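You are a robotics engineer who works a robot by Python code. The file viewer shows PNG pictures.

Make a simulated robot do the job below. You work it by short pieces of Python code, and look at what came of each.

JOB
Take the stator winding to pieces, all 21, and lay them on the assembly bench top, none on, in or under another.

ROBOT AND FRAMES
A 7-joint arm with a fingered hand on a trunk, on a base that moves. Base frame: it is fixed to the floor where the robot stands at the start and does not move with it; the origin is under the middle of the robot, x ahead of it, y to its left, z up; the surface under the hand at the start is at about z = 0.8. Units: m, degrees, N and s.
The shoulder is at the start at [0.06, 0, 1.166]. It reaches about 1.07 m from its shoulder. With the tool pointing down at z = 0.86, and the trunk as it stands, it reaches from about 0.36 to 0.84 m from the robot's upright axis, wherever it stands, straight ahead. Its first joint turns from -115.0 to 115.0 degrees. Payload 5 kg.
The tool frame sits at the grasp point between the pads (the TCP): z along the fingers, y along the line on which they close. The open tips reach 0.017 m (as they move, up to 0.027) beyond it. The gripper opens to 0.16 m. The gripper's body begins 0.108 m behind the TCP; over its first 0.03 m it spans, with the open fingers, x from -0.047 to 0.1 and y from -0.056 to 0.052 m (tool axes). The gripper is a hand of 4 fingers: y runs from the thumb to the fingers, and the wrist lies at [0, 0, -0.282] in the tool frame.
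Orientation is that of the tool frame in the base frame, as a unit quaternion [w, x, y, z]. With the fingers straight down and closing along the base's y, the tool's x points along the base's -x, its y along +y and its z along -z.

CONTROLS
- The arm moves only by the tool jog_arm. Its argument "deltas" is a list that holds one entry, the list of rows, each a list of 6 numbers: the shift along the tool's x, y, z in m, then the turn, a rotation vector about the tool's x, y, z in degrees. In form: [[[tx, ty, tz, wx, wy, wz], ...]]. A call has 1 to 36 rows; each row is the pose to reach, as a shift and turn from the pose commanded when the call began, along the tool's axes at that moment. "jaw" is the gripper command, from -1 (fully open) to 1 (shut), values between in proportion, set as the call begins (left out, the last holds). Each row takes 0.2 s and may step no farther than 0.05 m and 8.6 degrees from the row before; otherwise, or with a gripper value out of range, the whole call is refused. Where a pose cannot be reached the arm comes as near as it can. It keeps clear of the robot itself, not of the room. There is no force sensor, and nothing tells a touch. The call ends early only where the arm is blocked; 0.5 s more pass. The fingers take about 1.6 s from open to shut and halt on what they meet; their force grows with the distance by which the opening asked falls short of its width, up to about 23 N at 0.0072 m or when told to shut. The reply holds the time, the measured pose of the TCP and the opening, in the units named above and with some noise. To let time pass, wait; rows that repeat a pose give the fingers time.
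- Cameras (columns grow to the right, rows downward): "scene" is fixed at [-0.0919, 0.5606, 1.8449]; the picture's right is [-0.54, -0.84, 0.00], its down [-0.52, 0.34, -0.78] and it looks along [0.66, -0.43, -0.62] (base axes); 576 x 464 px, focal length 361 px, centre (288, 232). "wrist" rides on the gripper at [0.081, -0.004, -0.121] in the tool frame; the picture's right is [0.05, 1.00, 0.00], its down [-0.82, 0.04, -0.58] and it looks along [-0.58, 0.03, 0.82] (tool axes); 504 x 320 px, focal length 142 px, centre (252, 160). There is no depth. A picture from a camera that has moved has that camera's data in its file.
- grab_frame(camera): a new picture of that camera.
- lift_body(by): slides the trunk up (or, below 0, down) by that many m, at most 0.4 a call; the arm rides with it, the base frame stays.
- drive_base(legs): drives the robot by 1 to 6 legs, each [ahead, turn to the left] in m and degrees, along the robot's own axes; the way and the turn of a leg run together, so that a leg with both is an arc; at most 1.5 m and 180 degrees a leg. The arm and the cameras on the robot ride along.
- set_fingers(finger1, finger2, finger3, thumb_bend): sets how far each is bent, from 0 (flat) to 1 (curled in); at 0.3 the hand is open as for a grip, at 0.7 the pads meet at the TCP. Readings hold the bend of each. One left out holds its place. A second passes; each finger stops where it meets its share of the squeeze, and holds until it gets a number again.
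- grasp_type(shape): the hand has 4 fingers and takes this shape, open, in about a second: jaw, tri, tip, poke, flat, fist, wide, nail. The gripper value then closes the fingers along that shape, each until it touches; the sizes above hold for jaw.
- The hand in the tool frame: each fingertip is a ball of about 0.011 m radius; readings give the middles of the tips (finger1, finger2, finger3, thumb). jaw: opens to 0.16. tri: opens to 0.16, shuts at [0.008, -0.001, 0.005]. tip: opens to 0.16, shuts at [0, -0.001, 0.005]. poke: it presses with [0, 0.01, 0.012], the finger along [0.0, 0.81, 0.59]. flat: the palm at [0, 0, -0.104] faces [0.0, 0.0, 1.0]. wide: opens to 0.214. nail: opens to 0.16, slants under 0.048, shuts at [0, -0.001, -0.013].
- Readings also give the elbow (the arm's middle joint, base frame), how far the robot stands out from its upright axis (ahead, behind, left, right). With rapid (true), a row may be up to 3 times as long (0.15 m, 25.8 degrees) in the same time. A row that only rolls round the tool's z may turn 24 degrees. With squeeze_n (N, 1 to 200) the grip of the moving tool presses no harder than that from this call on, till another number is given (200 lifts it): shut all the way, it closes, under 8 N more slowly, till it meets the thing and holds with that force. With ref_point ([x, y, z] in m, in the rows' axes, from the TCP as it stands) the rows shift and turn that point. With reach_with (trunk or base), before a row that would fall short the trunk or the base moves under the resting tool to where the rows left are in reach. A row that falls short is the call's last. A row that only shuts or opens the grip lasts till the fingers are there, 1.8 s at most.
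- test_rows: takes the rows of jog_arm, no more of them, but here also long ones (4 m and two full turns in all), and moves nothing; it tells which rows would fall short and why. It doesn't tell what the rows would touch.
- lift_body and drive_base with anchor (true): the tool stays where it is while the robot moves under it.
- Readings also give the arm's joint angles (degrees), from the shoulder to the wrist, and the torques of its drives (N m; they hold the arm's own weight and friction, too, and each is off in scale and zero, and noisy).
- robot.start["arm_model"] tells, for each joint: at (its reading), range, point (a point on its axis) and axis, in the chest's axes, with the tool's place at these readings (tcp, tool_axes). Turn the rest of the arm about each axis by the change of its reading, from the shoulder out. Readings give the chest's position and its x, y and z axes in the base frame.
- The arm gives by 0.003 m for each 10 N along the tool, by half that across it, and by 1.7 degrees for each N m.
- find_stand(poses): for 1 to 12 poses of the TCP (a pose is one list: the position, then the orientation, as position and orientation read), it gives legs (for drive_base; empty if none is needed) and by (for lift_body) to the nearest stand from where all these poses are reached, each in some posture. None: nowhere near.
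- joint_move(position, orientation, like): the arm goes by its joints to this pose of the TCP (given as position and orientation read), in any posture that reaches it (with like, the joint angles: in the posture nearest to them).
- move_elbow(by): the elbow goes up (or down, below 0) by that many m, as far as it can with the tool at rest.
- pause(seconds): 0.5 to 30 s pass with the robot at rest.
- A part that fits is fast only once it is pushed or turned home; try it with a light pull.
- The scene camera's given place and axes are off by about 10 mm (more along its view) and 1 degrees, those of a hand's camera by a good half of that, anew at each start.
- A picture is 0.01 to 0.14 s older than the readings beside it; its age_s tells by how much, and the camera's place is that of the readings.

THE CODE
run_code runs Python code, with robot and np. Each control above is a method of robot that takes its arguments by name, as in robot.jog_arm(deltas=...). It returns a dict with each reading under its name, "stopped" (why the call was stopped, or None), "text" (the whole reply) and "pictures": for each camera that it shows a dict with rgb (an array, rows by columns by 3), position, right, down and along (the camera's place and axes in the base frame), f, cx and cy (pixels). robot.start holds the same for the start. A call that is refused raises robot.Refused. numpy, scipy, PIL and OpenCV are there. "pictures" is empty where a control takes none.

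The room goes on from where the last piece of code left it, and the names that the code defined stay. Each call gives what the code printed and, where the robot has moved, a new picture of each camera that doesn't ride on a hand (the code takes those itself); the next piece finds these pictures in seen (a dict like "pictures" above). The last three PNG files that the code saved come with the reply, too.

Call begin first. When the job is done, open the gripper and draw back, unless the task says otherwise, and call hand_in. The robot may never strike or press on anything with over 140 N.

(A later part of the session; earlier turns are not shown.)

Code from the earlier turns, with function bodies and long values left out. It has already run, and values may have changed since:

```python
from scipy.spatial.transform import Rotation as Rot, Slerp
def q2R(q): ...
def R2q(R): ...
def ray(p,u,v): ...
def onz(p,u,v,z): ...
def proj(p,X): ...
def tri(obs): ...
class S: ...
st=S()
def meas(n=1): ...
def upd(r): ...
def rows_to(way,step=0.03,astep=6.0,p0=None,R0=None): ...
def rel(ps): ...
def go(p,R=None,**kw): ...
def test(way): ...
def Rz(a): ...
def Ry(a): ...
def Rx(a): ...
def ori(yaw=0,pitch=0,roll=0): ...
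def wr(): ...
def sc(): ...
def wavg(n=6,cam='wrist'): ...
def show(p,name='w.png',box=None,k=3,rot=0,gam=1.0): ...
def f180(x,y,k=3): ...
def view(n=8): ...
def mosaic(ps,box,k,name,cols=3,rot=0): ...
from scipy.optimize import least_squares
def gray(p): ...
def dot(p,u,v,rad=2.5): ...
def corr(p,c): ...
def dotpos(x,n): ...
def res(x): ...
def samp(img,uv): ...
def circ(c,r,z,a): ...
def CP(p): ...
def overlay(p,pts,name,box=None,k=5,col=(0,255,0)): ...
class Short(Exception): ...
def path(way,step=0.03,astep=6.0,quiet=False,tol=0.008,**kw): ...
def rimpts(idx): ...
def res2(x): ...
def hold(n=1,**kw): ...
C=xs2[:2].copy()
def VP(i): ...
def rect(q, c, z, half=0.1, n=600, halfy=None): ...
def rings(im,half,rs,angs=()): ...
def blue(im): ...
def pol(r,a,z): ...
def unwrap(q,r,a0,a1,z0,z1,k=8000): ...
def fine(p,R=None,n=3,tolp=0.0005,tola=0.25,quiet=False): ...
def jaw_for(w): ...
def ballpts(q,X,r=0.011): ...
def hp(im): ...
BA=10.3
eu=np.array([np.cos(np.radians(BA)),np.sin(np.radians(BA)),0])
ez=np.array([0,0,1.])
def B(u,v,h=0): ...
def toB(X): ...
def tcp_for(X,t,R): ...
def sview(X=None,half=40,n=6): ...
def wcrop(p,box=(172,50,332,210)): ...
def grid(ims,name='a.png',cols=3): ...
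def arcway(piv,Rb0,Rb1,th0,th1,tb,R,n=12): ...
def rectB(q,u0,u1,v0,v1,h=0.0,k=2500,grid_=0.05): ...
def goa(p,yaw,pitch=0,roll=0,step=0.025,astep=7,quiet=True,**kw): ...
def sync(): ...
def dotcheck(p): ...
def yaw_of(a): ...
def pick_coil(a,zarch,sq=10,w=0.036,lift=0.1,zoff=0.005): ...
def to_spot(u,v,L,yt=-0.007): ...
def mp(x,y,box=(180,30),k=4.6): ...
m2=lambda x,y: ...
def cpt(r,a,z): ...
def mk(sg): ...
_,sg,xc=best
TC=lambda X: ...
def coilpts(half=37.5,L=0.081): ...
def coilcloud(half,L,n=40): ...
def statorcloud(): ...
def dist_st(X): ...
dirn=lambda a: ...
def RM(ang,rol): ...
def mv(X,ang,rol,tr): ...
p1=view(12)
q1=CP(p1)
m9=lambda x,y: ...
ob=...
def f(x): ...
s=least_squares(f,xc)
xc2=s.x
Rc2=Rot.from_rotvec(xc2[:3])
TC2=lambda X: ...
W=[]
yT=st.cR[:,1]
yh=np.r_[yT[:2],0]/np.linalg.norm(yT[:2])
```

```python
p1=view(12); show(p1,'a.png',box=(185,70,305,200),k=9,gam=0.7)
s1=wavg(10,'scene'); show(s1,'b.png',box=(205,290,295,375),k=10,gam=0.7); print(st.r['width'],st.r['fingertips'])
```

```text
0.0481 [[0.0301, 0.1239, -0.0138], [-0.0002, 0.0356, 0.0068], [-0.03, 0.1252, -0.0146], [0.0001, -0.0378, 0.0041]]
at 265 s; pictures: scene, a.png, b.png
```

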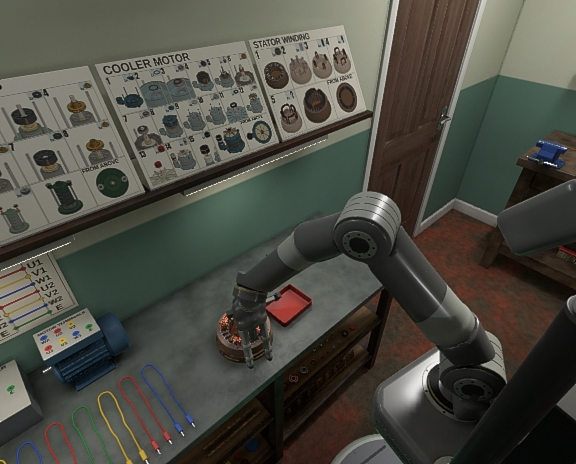

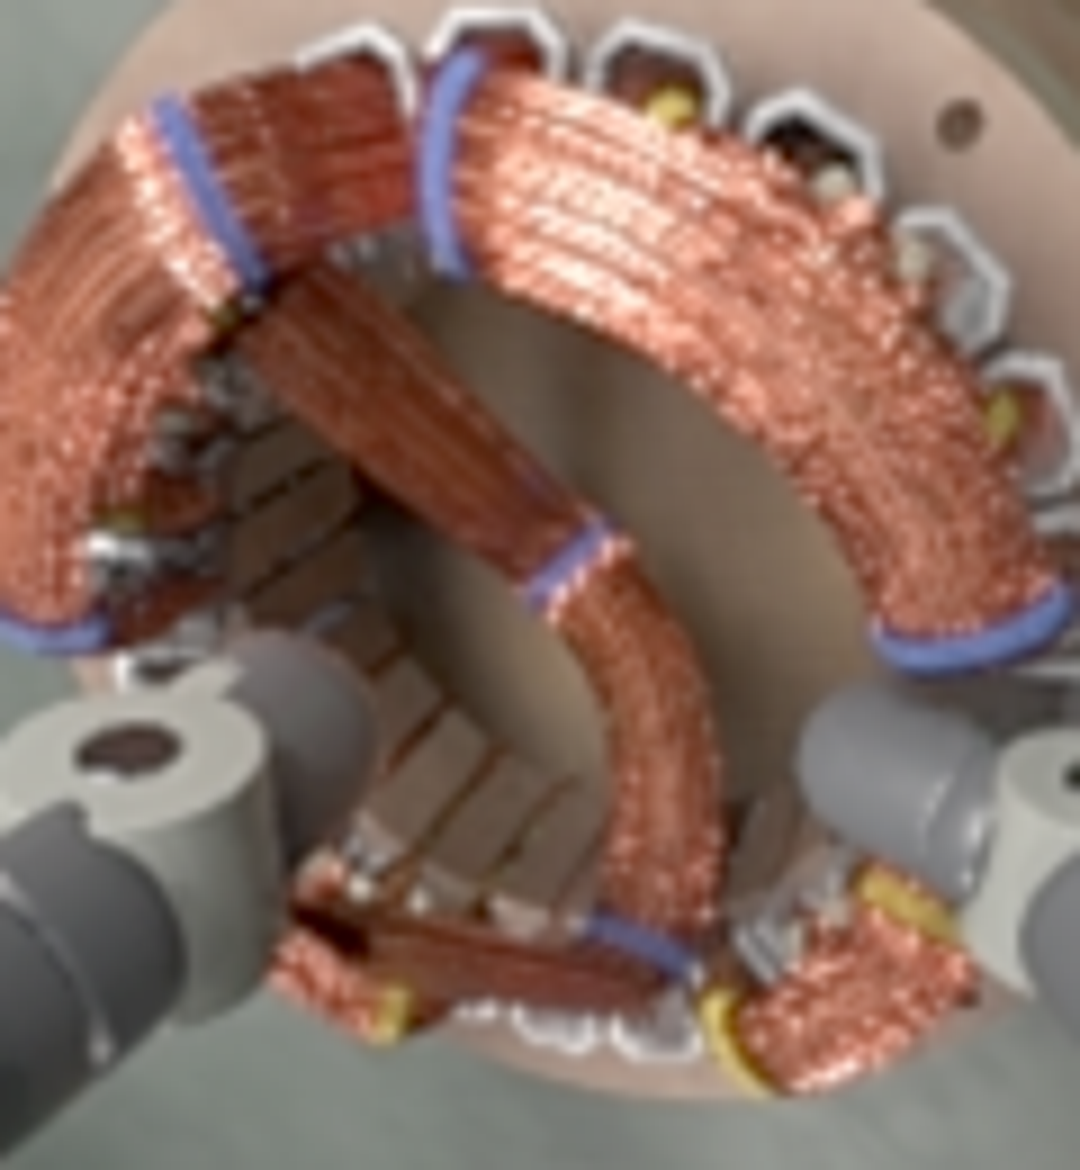

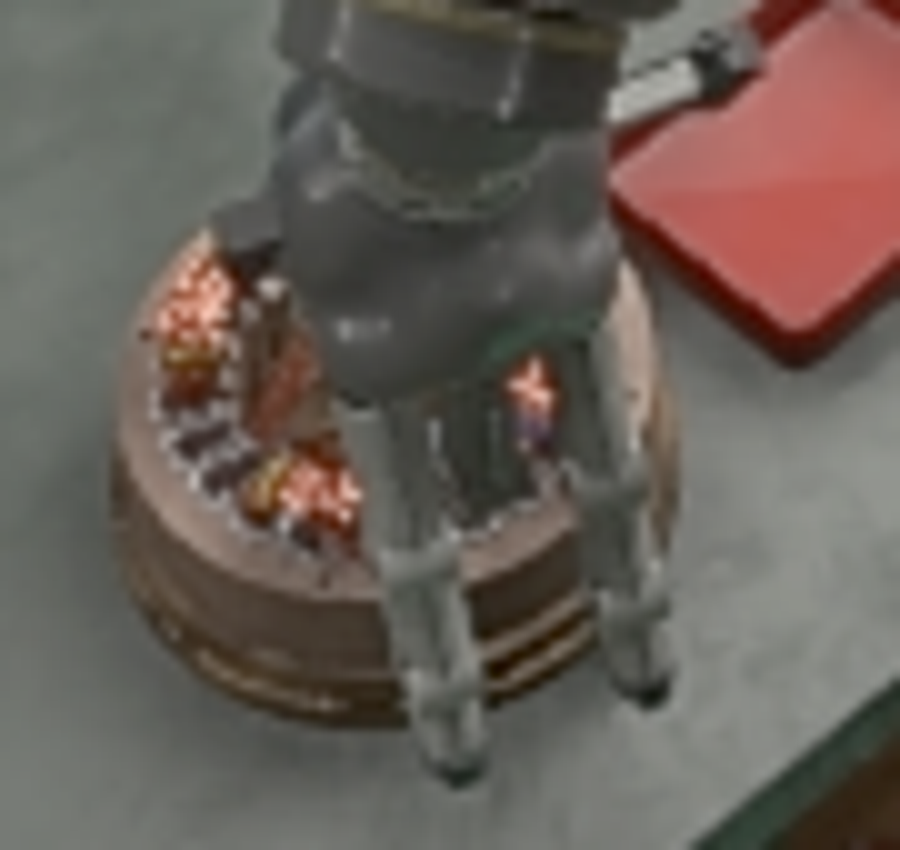

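```python
q1=CP(p1)
ob=[(cpt(.056,37.5,-.079),m9(295,905),1),(cpt(.070,37.5,-.079),m9(368,950),1),(cpt(.053,-30,-0.002),m9(530,595),1),(cpt(.072,-30,-0.002),m9(608,520),1),(cpt(.053,30,-0.002),m9(590,920),1),(cpt(.072,30,-0.002),m9(690,968),1),(cpt(.0625,-37.5,-.079),m9(265,285),0.4)]
def f(x):
    R_=Rot.from_rotvec(x[:3]); o=[w*(proj(q1,R_.apply(X)+x[3:])-uv) for X,uv,w in ob]
    X=R_.apply(coilcloud(37.5,0.081,12))+x[3:]
    return np.r_[np.concatenate(o),np.clip(dist_st(X)-0.002,None,0)*300]
s=least_squares(f,xc2); print(s.cost); xc3=s.x; Rc3=Rot.from_rotvec(xc3[:3]); TC3=lambda X: Rc3.apply(X)+xc3[3:]
def report(T):
  for n,X in [('t1',cpt(.0625,37.5,-.08)),('s1',cpt(.0625,37.5,0)),('mid',cpt(.0625,0,0)),('s2',cpt(.0625,-37.5,0)),('t2',cpt(.0625,-37.5,-.08))]:
    Y=T(X); print(n,Y,np.hypot(*(Y[:2]-C)).round(4),np.degrees(np.arctan2(*(Y[:2]-C)[::-1])).round(0),'tool',st.R.T@(Y-st.p))
report(TC3); print(Rc3.as_matrix())
overlay(p1,[TC3(coilpts())],'a.png',(185,70,305,200),7);
```

```text
7.426995310418537
t1 [0.6052 0.2724 0.9334] 0.0058 -144.0 tool [ 0.0019 -0.0276 -0.0285]
s1 [0.598  0.3269 0.8752] 0.0525 103.0 tool [-0.0512  0.0057  0.0212]
mid [0.5995 0.2977 0.8477] 0.0243 116.0 tool [-0.0225  0.01    0.049 ]
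s2 [0.6249 0.2766 0.8248] 0.015 3.0 tool [-0.0052 -0.0087  0.08  ]
t2 [0.6321 0.2221 0.883 ] 0.0581 -68.0 tool [ 0.048  -0.042   0.0303]
[[-0.9311 -0.3537 -0.0895]
 [-0.3163  0.6602  0.6812]
 [-0.1819  0.6626 -0.7266]]
at 265 s; pictures: a.png
```

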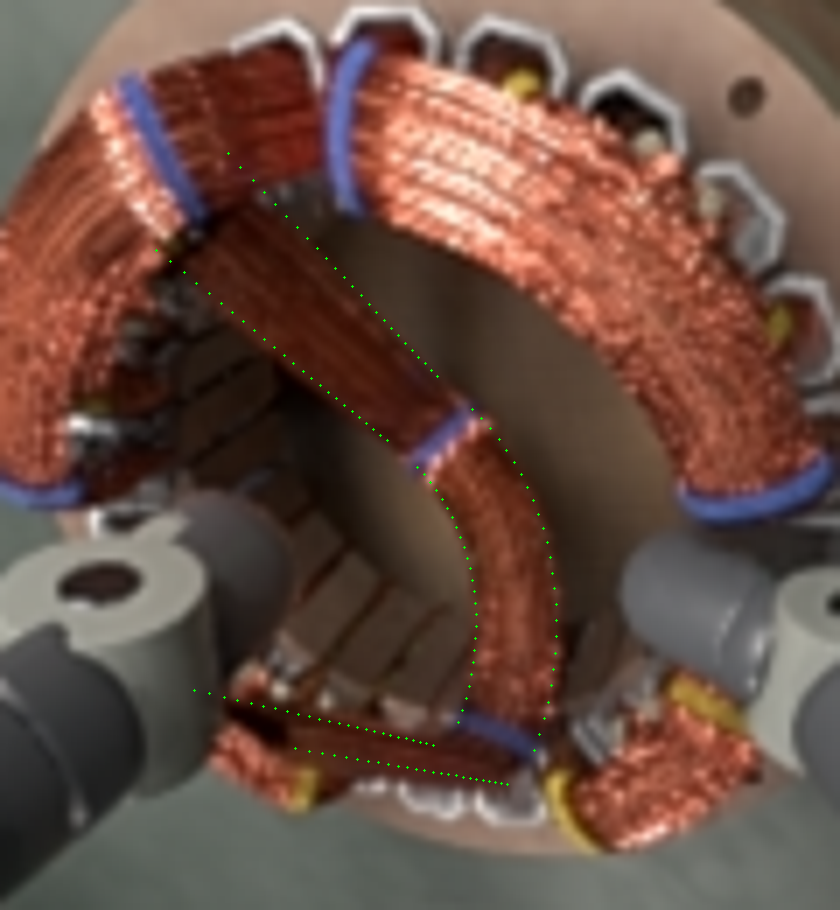

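```python
W=[]
for w in(0.057,0.066,0.075):
    go(st.cp-0.005*yh+0.002*ez,step=0.001,quiet=True)
    hold(2,jaw=jaw_for(w)); p=view(4); W.append(overlay(p,[TC3(coilpts())],None,(165,60,315,210),4)); print(st.r['width'])
grid(W,cols=3)
```

```text
0.0557
0.0651
0.0741
at 273 s; pictures: scene, a.png
```

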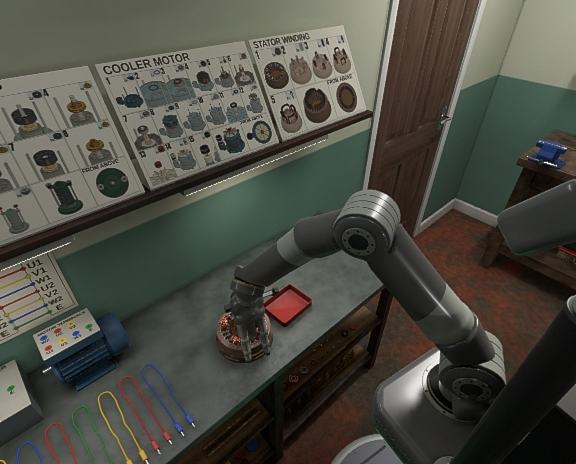

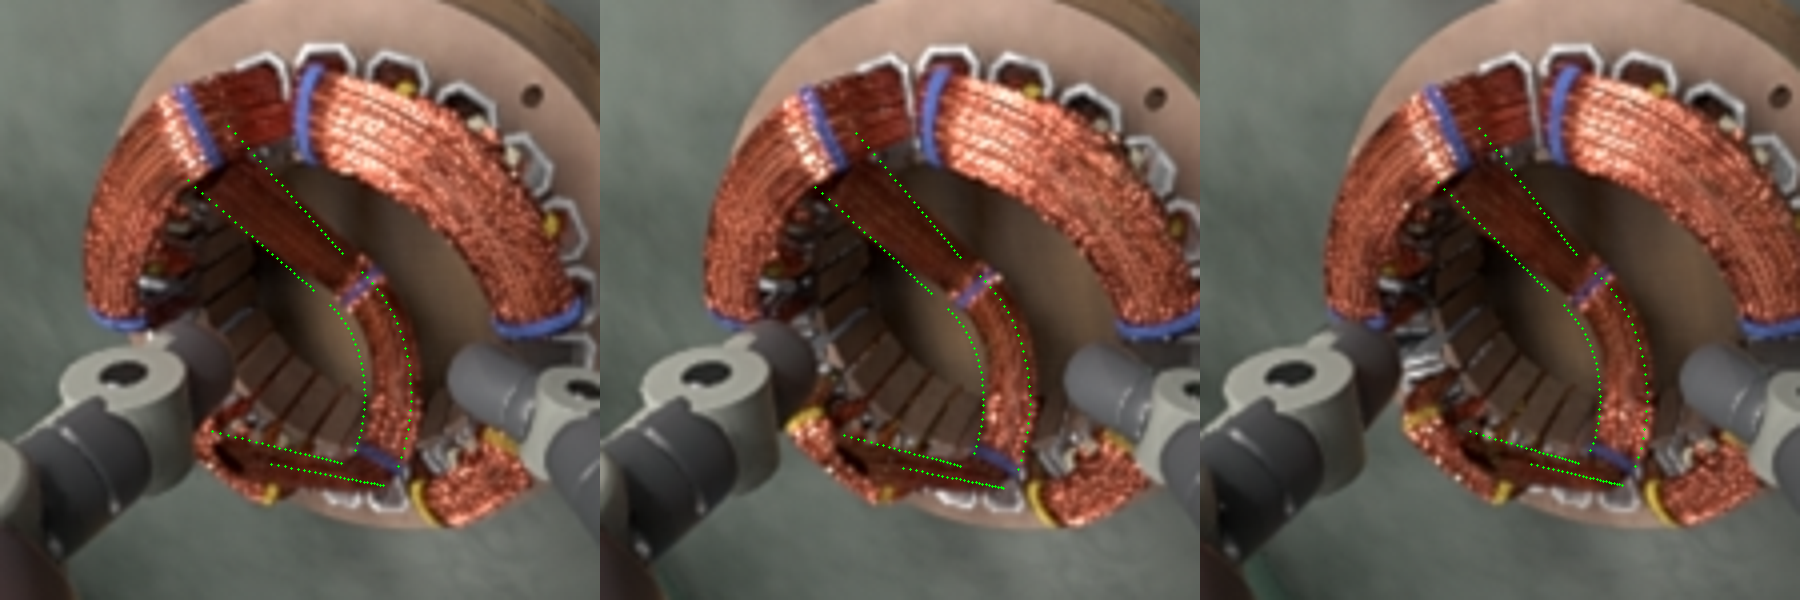

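```python
go(st.cp+0.075*ez,step=0.008)
goa(np.r_[C,0.985],60,0,0); hold(2,jaw=-1,squeeze_n=200); pa=view()
goa(np.r_[C,0.975],10,0,0); pb=view()
goa(np.r_[C,0.975],-80,0,0); pc=view()
goa(np.r_[C,0.975]-0.04*eu,10,25,0); pd=view()
mosaic([pa,pb,pc,pd],(180,50,310,180),6,'a.png',2)
```

```text
at [0.6049 0.2735 0.9779] err mm [ 0.1  0.3 -0.9] deg [-0.1  0.3  0.2] w 0.0743
at 289 s; pictures: scene, a.png
```

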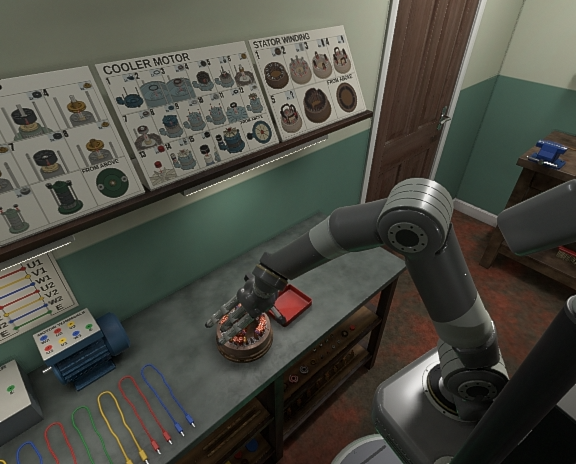

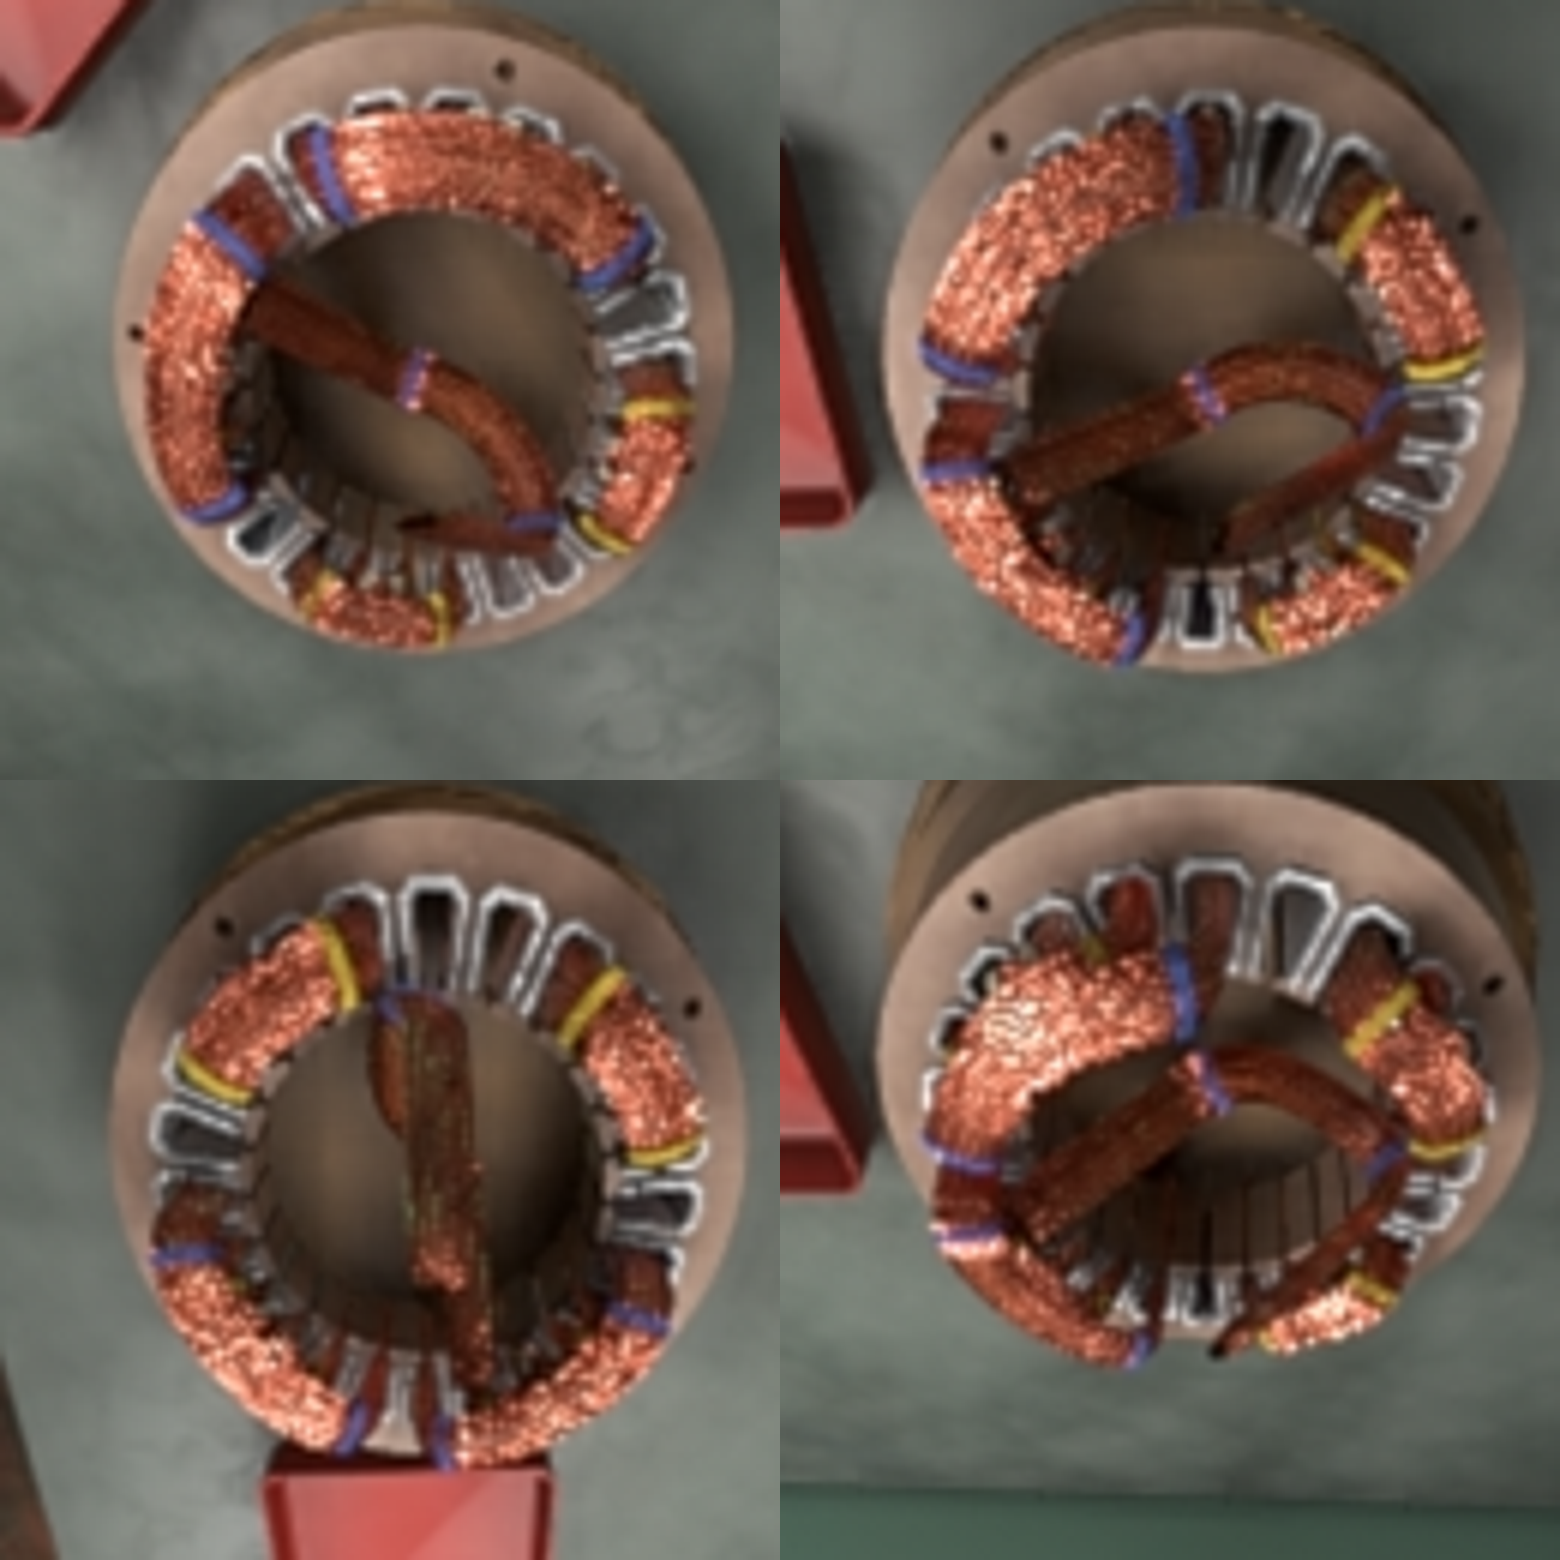

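```python
qa,qb,qc,qd=[CP(p) for p in(pa,pb,pc,pd)]; m6=lambda x,y:(180+x/6,50+y/6)
ob=[(cpt(.063,37.5,-.079),[(qa,m6(415,523)),(qb,m6(438,542)),(qc,m6(440,495)),(qd,m6(438,573))]),
(cpt(.063,-30,-0.002),[(qa,m6(416,380)),(qb,m6(424,392)),(qd,m6(428,302))]),
(cpt(.063,30,-0.002),[(qa,m6(535,520)),(qb,m6(603,412)),(qd,m6(603,380))]),
(cpt(.063,-37.5,-.079),[(qb,m6(228,492)),(qd,m6(230,455))])]
for X,o in ob: print(tri([(q,*uv) for q,uv in o]))
def f(x):
    R_=Rot.from_rotvec(x[:3]); return np.concatenate([(proj(q,R_.apply(X)+x[3:])-uv)*(0.3 if i==3 else 1) for i,(X,o) in enumerate(ob) for q,uv in o])
s=least_squares(f,xc3); print(s.cost); xc3=s.x; Rc3=Rot.from_rotvec(xc3[:3]); report(TC3)
M=Rc3.as_matrix(); legd=-M[:,2]; elong=M@cpt(1,37.5,0); nflat=M@cpt(1,127.5,0); print('leg',legd,'long',elong,'flat normal',nflat)
grid([overlay(p,[TC3(coilpts())],None,(180,50,310,180),5) for p in(pa,pb,pc,pd)],cols=2)
```

```text
(array([0.6134, 0.2812, 0.9285]), [array([0.9015, 0.1533]), array([ 0.9442, -0.8885]), array([1.8301, 2.1131]), array([ 0.1613, -0.5761])])
(array([0.6138, 0.2774, 0.8303]), [array([-0.1859, -0.4509]), array([ 0.18  , -0.0937]), array([0.2695, 0.2979])])
(array([0.5953, 0.3221, 0.8708]), [array([-0.0682,  0.3992]), array([-0.2953, -0.3133]), array([ 0.0401, -0.0571])])
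(array([0.6362, 0.2264, 0.8827]), [array([-0.6436, -0.0476]), array([ 0.6152, -0.0006])])
7.95497768561219
t1 [0.6135 0.2805 0.9305] 0.0059 53.0 tool [-0.021   0.005   0.0595]
s1 [0.5993 0.3305 0.8697] 0.0557 101.0 tool [0.0096 0.0564 0.1126]
mid [0.5983 0.2994 0.8443] 0.0263 116.0 tool [0.026  0.0259 0.1328]
s2 [0.6216 0.277  0.8204] 0.0118 6.0 tool [ 0.0188 -0.0004  0.1624]
t2 [0.6358 0.2269 0.8812] 0.0553 -62.0 tool [-0.0117 -0.0518  0.1093]
leg [ 0.1777 -0.6252  0.76  ] long [-0.9237  0.1603  0.3479] flat normal [0.3393 0.7638 0.549 ]
at 289 s; pictures: a.png
```

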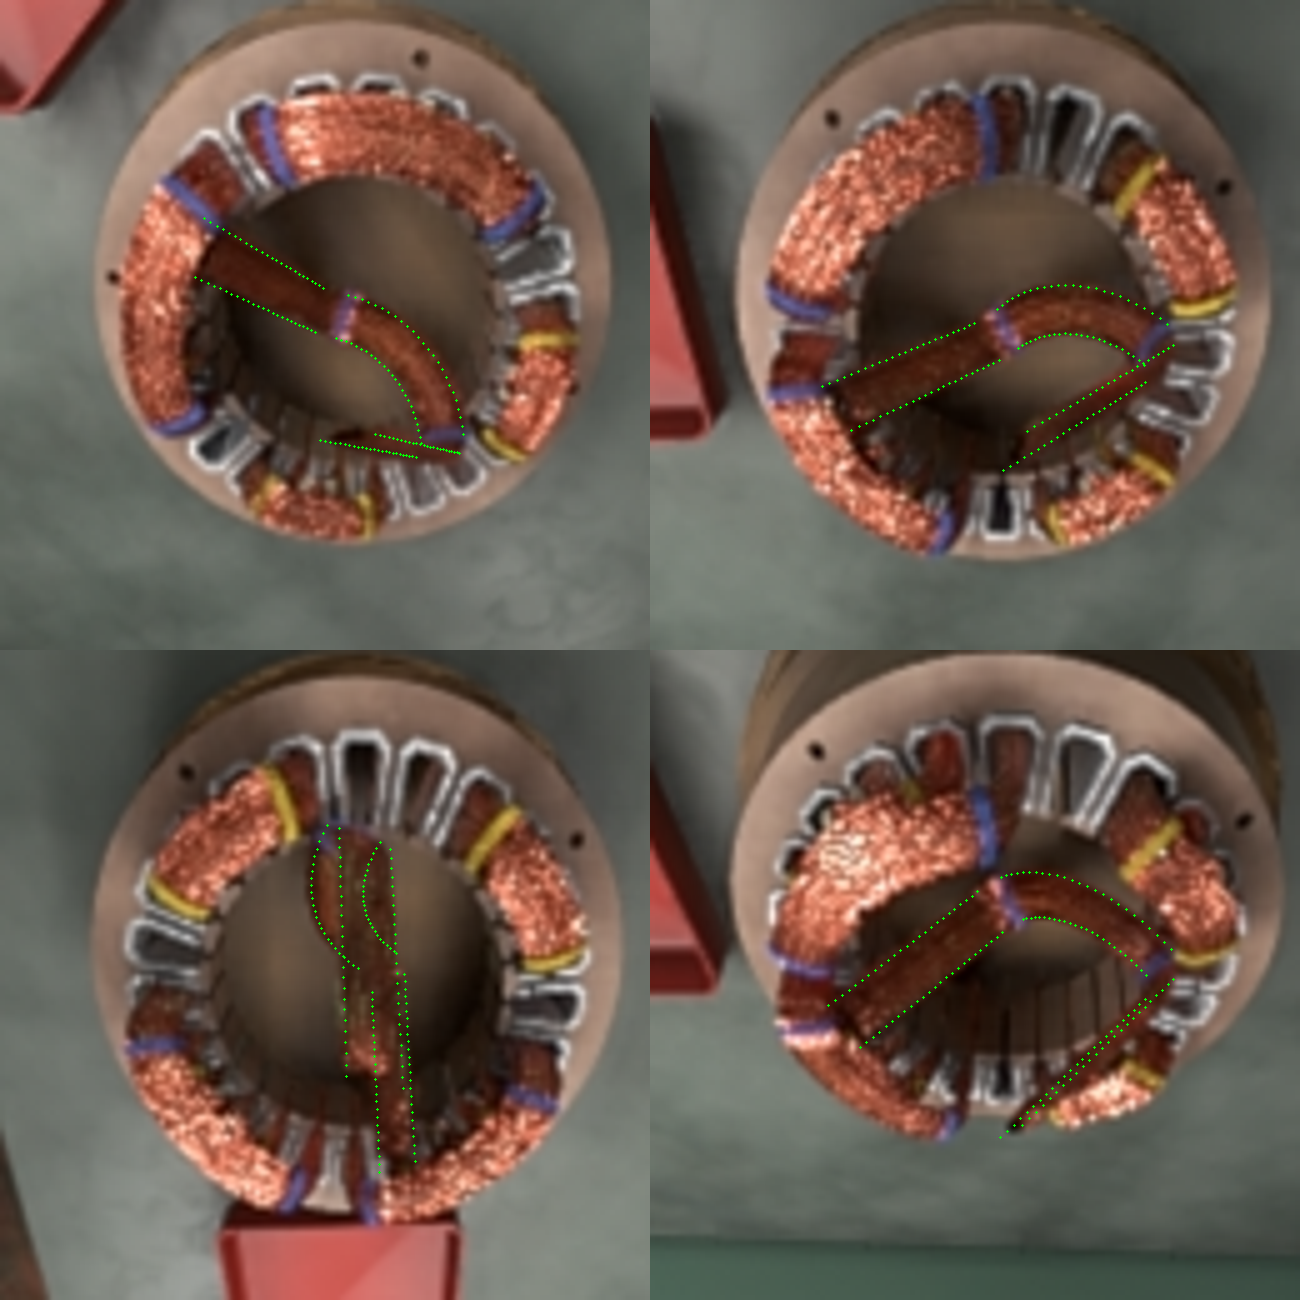

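```python
RG=ori(-28,0,25); cen=TC3(cpt(.063,37.5,-0.058)); PG=cen-RG@np.array([0,-0.001,0.0048]); zt=RG[:,2]
print(cen,RG.T@nflat,RG.T@legd,RG.T@M[:,0])
goa(np.r_[C,0.99],-28,0,0); hold(2,jaw=jaw_for(0.026)); print(st.r['width'],st.r['fingertips'])
goa(PG-0.06*zt,-28,0,25); sync(); goa(PG-0.025*zt,-28,0,25,step=0.008,quiet=False); p=view(); print(dotcheck(p))
im1=overlay(p,[TC3(coilpts())],None,(175,60,325,210),4)
goa(PG,-28,0,25,step=0.004,quiet=False); p=view()
im2=overlay(p,[TC3(coilpts())],None,(175,60,325,210),4); grid([im1,im2]); print(st.R.T@(cen-st.p))
```

```text
[0.6092 0.2943 0.914 ] [ 0.059   0.9876 -0.1452] [-0.4504 -0.1035 -0.8868] [ 0.6709 -0.6946 -0.2597]
0.0241 [[0.0297, 0.1245, -0.0153], [-0.0003, 0.0232, 0.0059], [-0.03, 0.1252, -0.0146], [0.0005, -0.0264, 0.0043]]
at [0.6054 0.2845 0.941 ] err mm [ 1.7  0.5 -0.4] deg [-0.  -0.1  0.2] w 0.025
[(140, [-0.1, 0.7]), (230, [-0.3, 0.8])]
at [0.6095 0.2931 0.9179] err mm [ 0.9 -0.2 -0.8] deg [-0.  -0.   0.3] w 0.025
[ 0.0009 -0.0007  0.0042]
at 301 s; pictures: scene, a.png
```

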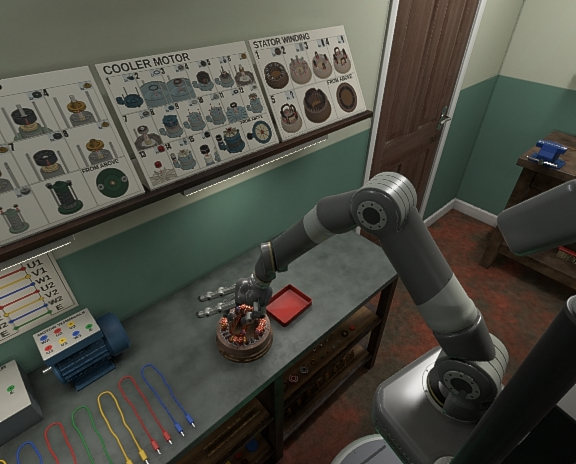

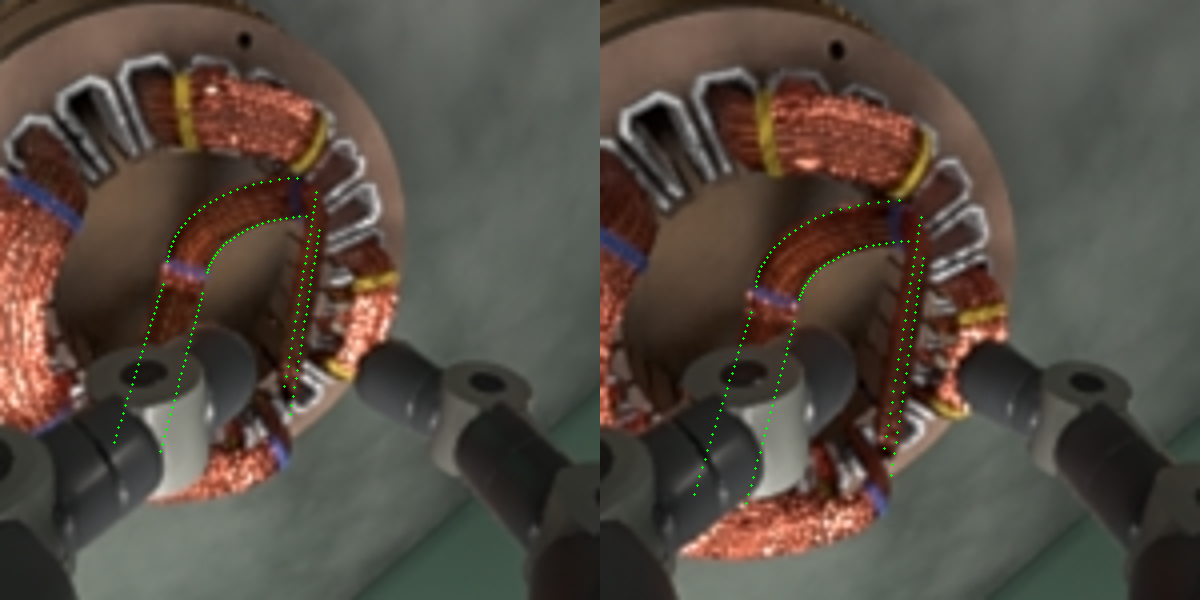

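```python
hold(3,jaw=1,squeeze_n=7); hold(2,jaw=1,squeeze_n=14); print(st.r['width'],st.r['fingertips'])
P0,R0=st.p.copy(),st.R.copy()
TH=lambda X: (TC3(X)-P0)@R0@st.R.T+st.p
p=view(); W=[overlay(p,[TH(coilpts())],None,(175,60,325,210),4)]
for d in [(0,0,0),(-0.002,0.008,0.003),(-0.003,0.010,0.012),(-0.003,0.010,0.025),(-0.003,0.008,0.04),(-0.003,0.004,0.06),(-0.01,0,0.085)]: print(round((dist_st(TC3(coilcloud(37.5,.081))+d).min()-.003)*1000,1),end=' ')
if st.r['width']>0.002:
    c0=st.cp.copy()
    path([(c0+[-0.002,0.008,0.003],None),(c0+[-0.003,0.010,0.012],None)],step=0.002); p=view(); W+=[overlay(p,[TH(coilpts())],None,(175,60,325,210),4)]
    path([(c0+[-0.003,0.010,0.03],None)],step=0.003); p=view(); W+=[overlay(p,[TH(coilpts())],None,(175,60,325,210),4)]
grid(W)
```

```text
0.0021 [[0.0293, 0.1012, 0.0024], [0.0003, 0.0117, 0.0059], [-0.0295, 0.0978, 0.0028], [0.0, -0.0133, 0.0037]]
-3.4 -4.6 -2.7 -0.5 8.8 25.3 42.4 at [0.6071 0.3045 0.9293] err mm [ 1.5  1.2 -1.4] deg [-0.  -0.1  0.2] w 0.002
at [0.6048 0.3027 0.9463] err mm [-0.8 -0.6 -2.4] deg [-0.  -0.1  0.2] w 0.002
at 309 s; pictures: scene, a.png
```

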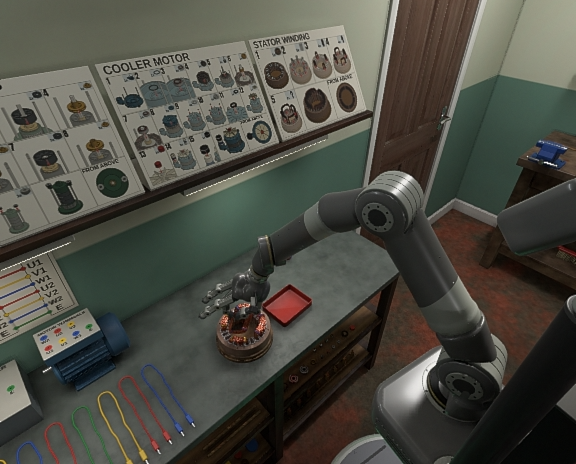

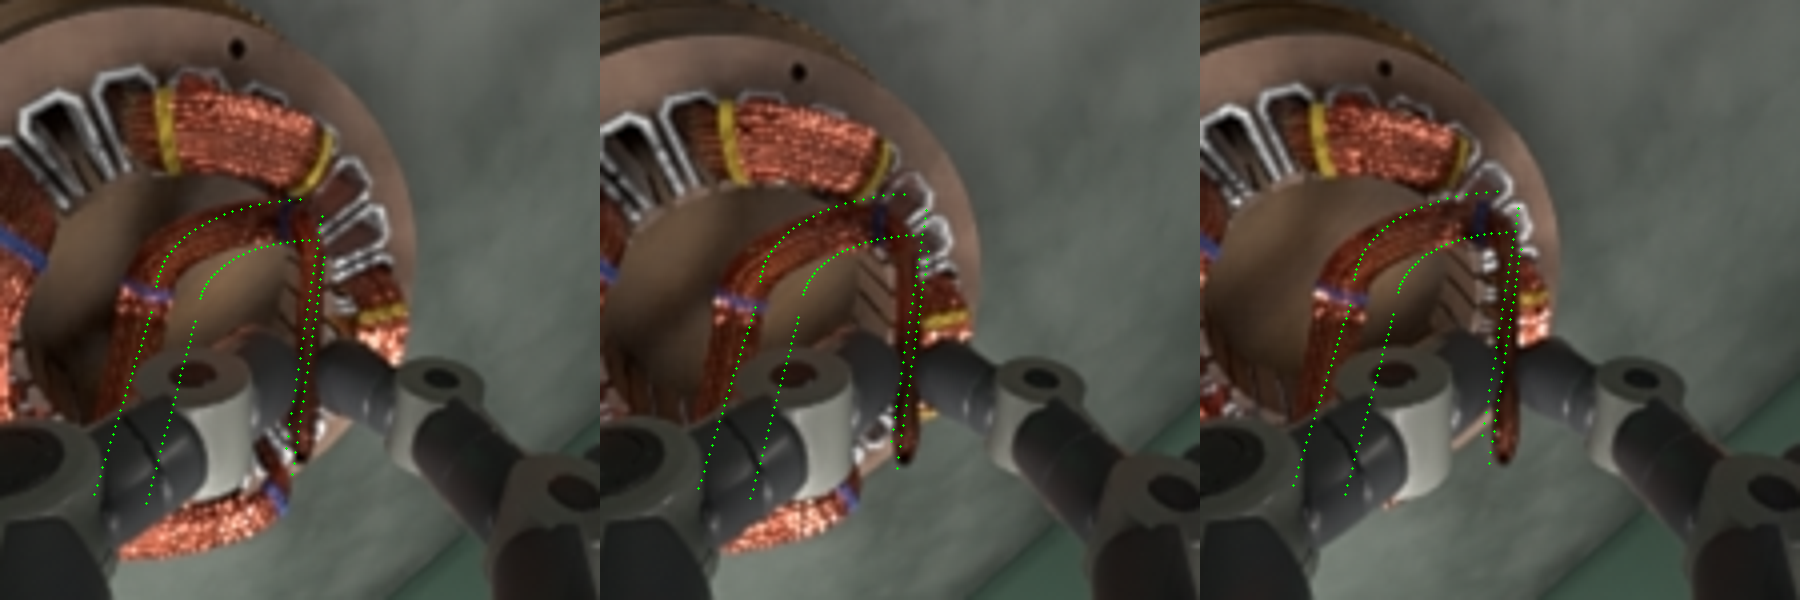

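```python
p=view(12); show(p,'a.png',box=(150,70,305,220),k=7,gam=0.7)
s1=wavg(10,'scene'); show(s1,'b.png',box=(205,280,295,365),k=10,gam=0.7); print(st.r['width'],st.r['joint torques'])
```

```text
0.002 [-0.06, -21.41, 1.78, -7.85, 0.49, -0.19, 0.07]
at 310 s; pictures: scene, a.png, b.png
```

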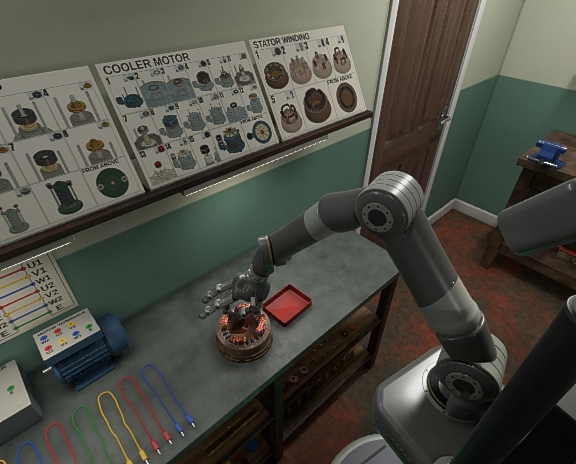

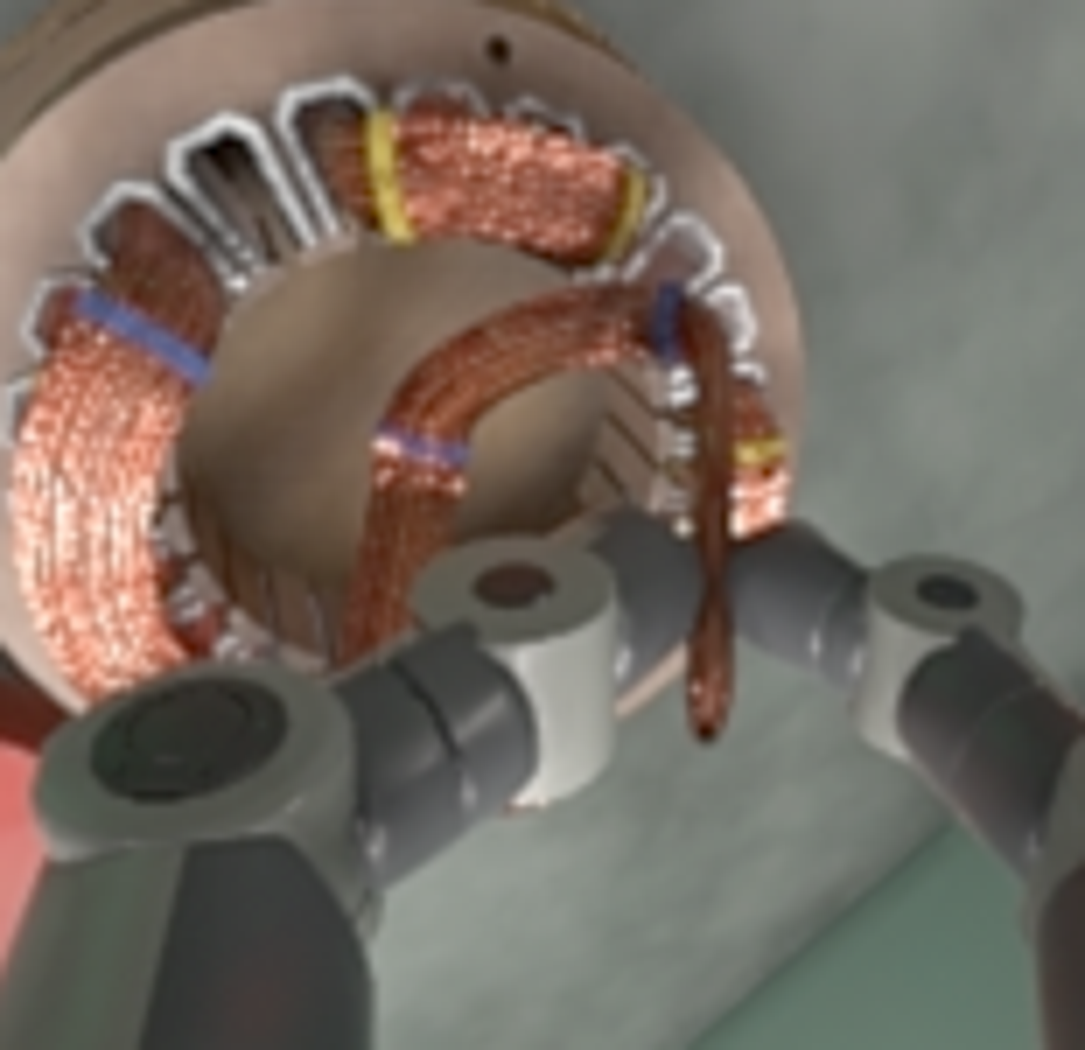

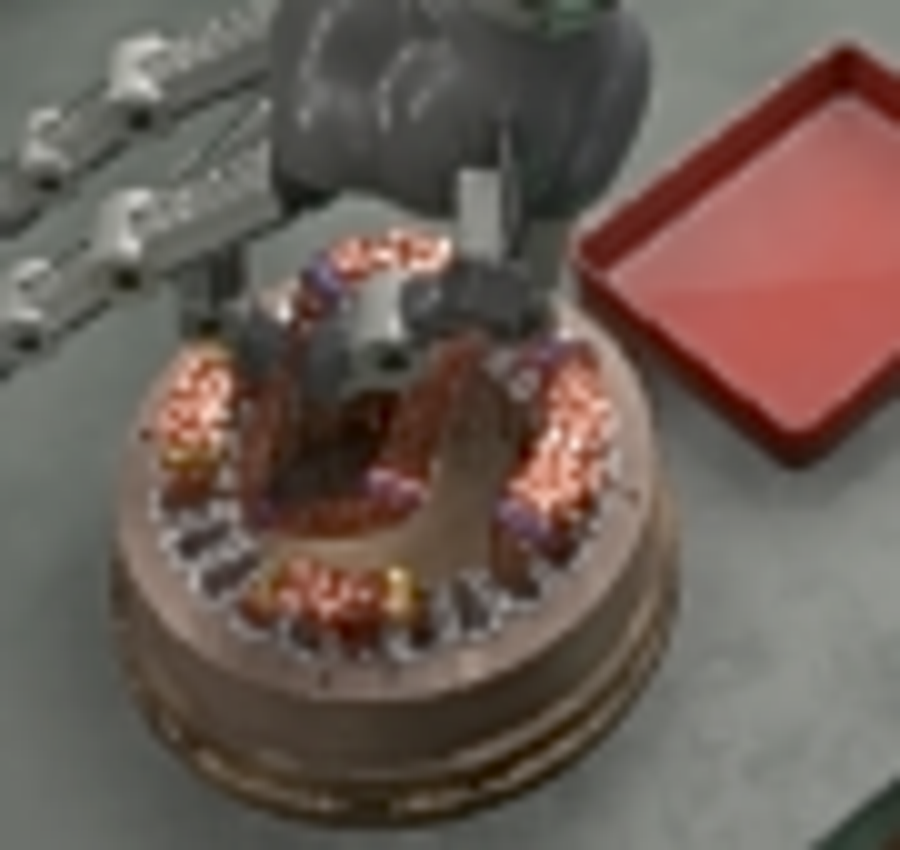

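```python
go(st.cp+[0,0,0.03],step=0.004,quiet=True); go(st.cp+[-0.005,-0.01,0.04],step=0.006)
def chk(lo=0.001):
    if st.r['width']<lo: raise Short('lost it, width %s'%st.r['width'])
chk(0.0008)
goa(B(0.17,0.55,0.2),-28,0,15,step=0.012,astep=3); chk(0.0008)
goa(B(0.2,0.3,0.135),-28,0,0,step=0.012,astep=3,quiet=False)
p=view(12); show(p,'a.png',box=(150,70,305,220),k=7,gam=0.7); grid([sview()],'b.png')
```

```text
at [0.6004 0.2938 1.0183] err mm [-0.2  0.5 -0.4] deg [-0.  -0.1  0.2] w 0.002
at [ 0.7267 -0.1491  0.9359] err mm [ 1.  -0.4  0.9] deg [-0.2  0.2  0.1] w 0.0018
at 323 s; pictures: scene, a.png, b.png
```

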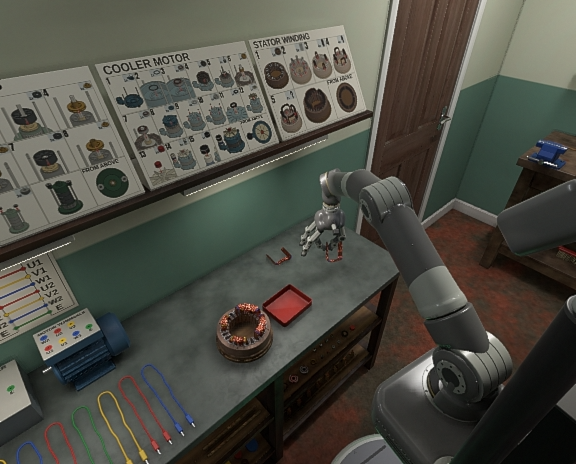

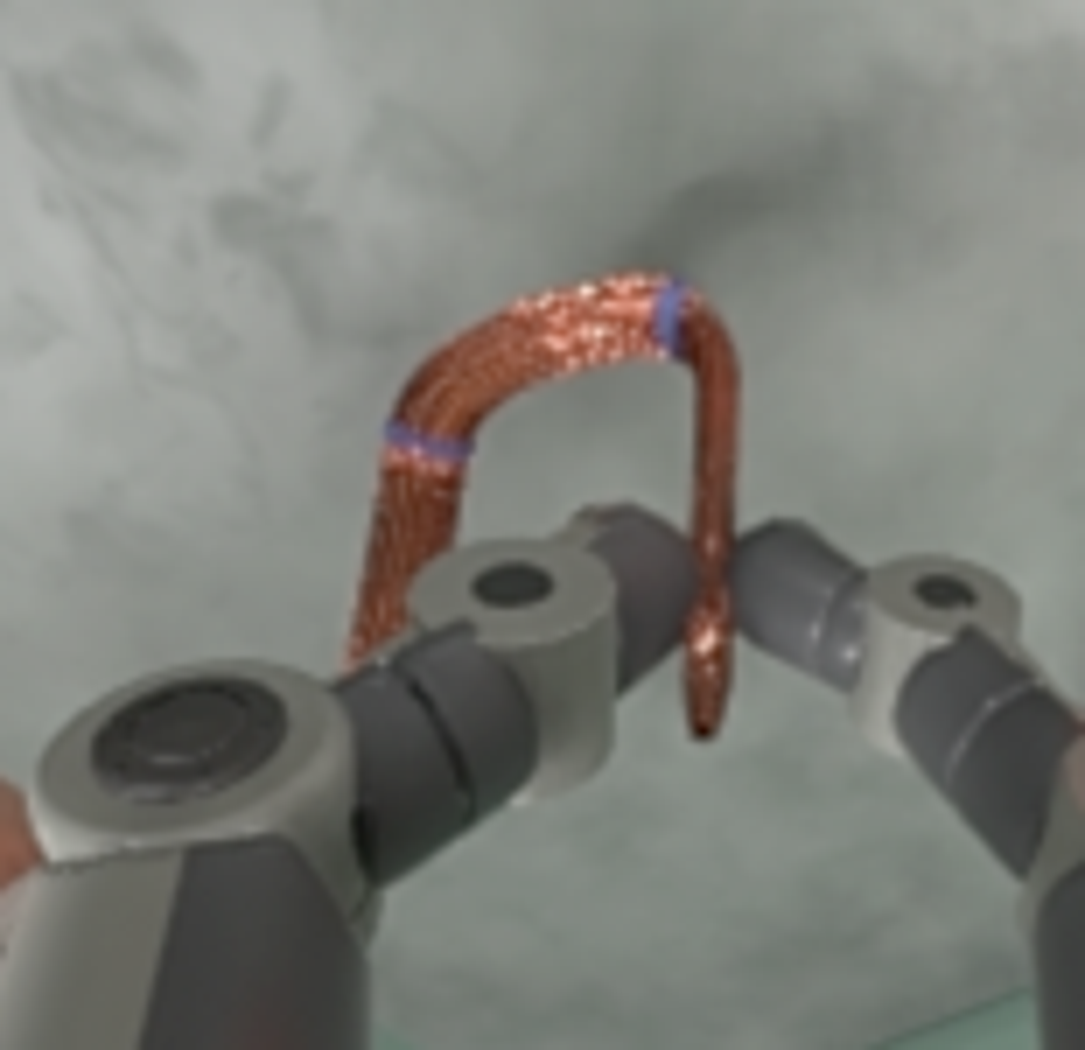

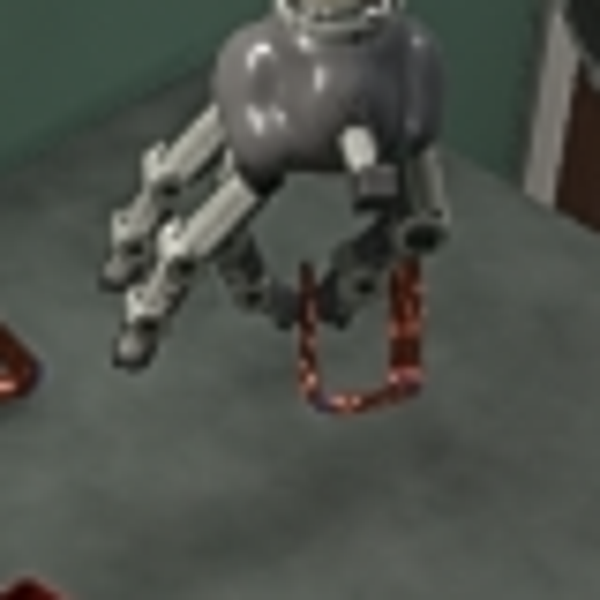

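```python
q1=CP(p); m7=lambda x,y:(150+x/7,70+y/7)
ob=[(cpt(.0625,37.5,-.079),m7(703,735)),(cpt(.053,-30,-0.002),m7(472,452)),(cpt(.072,-30,-0.002),m7(388,430)),(cpt(.053,30,-0.002),m7(665,358)),(cpt(.072,30,-0.002),m7(678,282))]
def f(x):
    R_=Rot.from_rotvec(x[:3]); o=[(proj(q1,st.p+st.R@(R_.apply(X)+x[3:]))-uv) for X,uv in ob]
    n=R_.apply(cpt(1,127.5,0)); c=R_.inv().apply(np.array([0,-0.001,0.005])-x[3:])
    return np.r_[np.concatenate(o),n[0]*10,n[2]*10,(c[:2]-cpt(.0625,37.5,0)[:2])*500]
x0=np.r_[Rot.from_matrix(R0.T@Rc3.as_matrix()).as_rotvec(),R0.T@(xc3[3:]-P0)]
s=least_squares(f,x0); print(s.cost); Rh=Rot.from_rotvec(s.x[:3]); CLh=Rh.apply(coilcloud(37.5,.081,15))+s.x[3:]; mh=Rh.as_matrix()[:,0]; print(mh,Rh.as_matrix()[:,2])
HAND=np.array([[0,-.014,.004,.012],[0,.012,.006,.011],[0,-.036,-.014,.018],[0,.031,-.012,.016],[0,-.072,-.04,.024],[0,.06,-.04,.02],[.03,.1,.002,.012],[-.03,.1,.002,.012],[.03,.124,-.014,.012],[-.03,.124,-.014,.012],[.081,0,-.121,.03],[-.06,0,-.16,.03],[0,0,-.15,.06],[0,0,-.28,.06]])
out=[]
for pit in range(-70,1,10):
    for ro in range(-40,41,10):
        R_=ori(0,pit,ro); up=R_[2]; low=(CLh@up).min()-0.003; cl_=(HAND[:,:3]@up-HAND[:,3]).min()-low
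        if cl_>0.012: out.append((round(np.degrees(np.arccos(abs(mh@up)))),pit,ro,round(cl_,3),round(low,3)))
print(sorted(out)[:12])
```

```text
3.601983329463983
[ 0.712  -0.5978 -0.3685] [0.4646 0.0075 0.8855]
[(35, -40, -10, np.float64(0.015), np.float64(-0.061)), (37, -70, 0, np.float64(0.013), np.float64(-0.054)), (37, -60, 0, np.float64(0.015), np.float64(-0.054)), (39, -50, 0, np.float64(0.026), np.float64(-0.063)), (41, -70, 10, np.float64(0.023), np.float64(-0.058)), (41, -30, -10, np.float64(0.021), np.float64(-0.065)), (42, -60, 10, np.float64(0.028), np.float64(-0.059)), (42, -40, 0, np.float64(0.036), np.float64(-0.069)), (44, -70, 20, np.float64(0.026), np.float64(-0.061)), (45, -50, 10, np.float64(0.043), np.float64(-0.068)), (47, -70, 30, np.float64(0.025), np.float64(-0.064)), (47, -60, 20, np.float64(0.04), np.float64(-0.062))]
at 323 s; pictures: none, as the robot has not moved
```

```python
YP=BA-180; RP=ori(YP,-50,0); low=(CLh@RP[2]).min()-0.003; tp=B(0.35,0.235,-low); print(tp,low)
goa(B(0.22,0.25,0.14),YP,0,0,step=0.012,astep=5); chk(0.0008)
print(test([(tp+0.05*ez,RP),(tp,RP)]))
goa(tp+0.04*ez,YP,-50,0,step=0.012,astep=4); chk(0.0008); sync()
goa(tp+0.003*ez,YP,-50,0,step=0.005,quiet=False); W=[wcrop(view())]; Sx=[sview()]
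goa(tp-0.001*ez,YP,-50,0,step=0.002,quiet=False); W+=[wcrop(view())]; Sx+=[sview()]
grid(W+Sx,cols=2); print(st.r['joint angles'])
```

```text
[ 0.8849 -0.1858  0.8625] -0.0625312108064793
every row is in reach
fingertips at the last pose, as now bent (base frame): [[0.924, -0.275, 0.884], [0.892, -0.198, 0.86], [0.886, -0.283, 0.839], [0.886, -0.173, 0.861]]
at [ 0.887  -0.1862  0.8643] err mm [ 2.1 -0.4 -1.2] deg [ 0.1 -0.1 -0.4] w 0.0017
at [ 0.8859 -0.1868  0.8616] err mm [ 1.  -1.   0.1] deg [ 0.1 -0.1 -0.5] w 0.0017
[5.4, 65.4, -23.7, 75.7, 100.4, 41.7, -34.8]
at 337 s; pictures: scene, a.png
```

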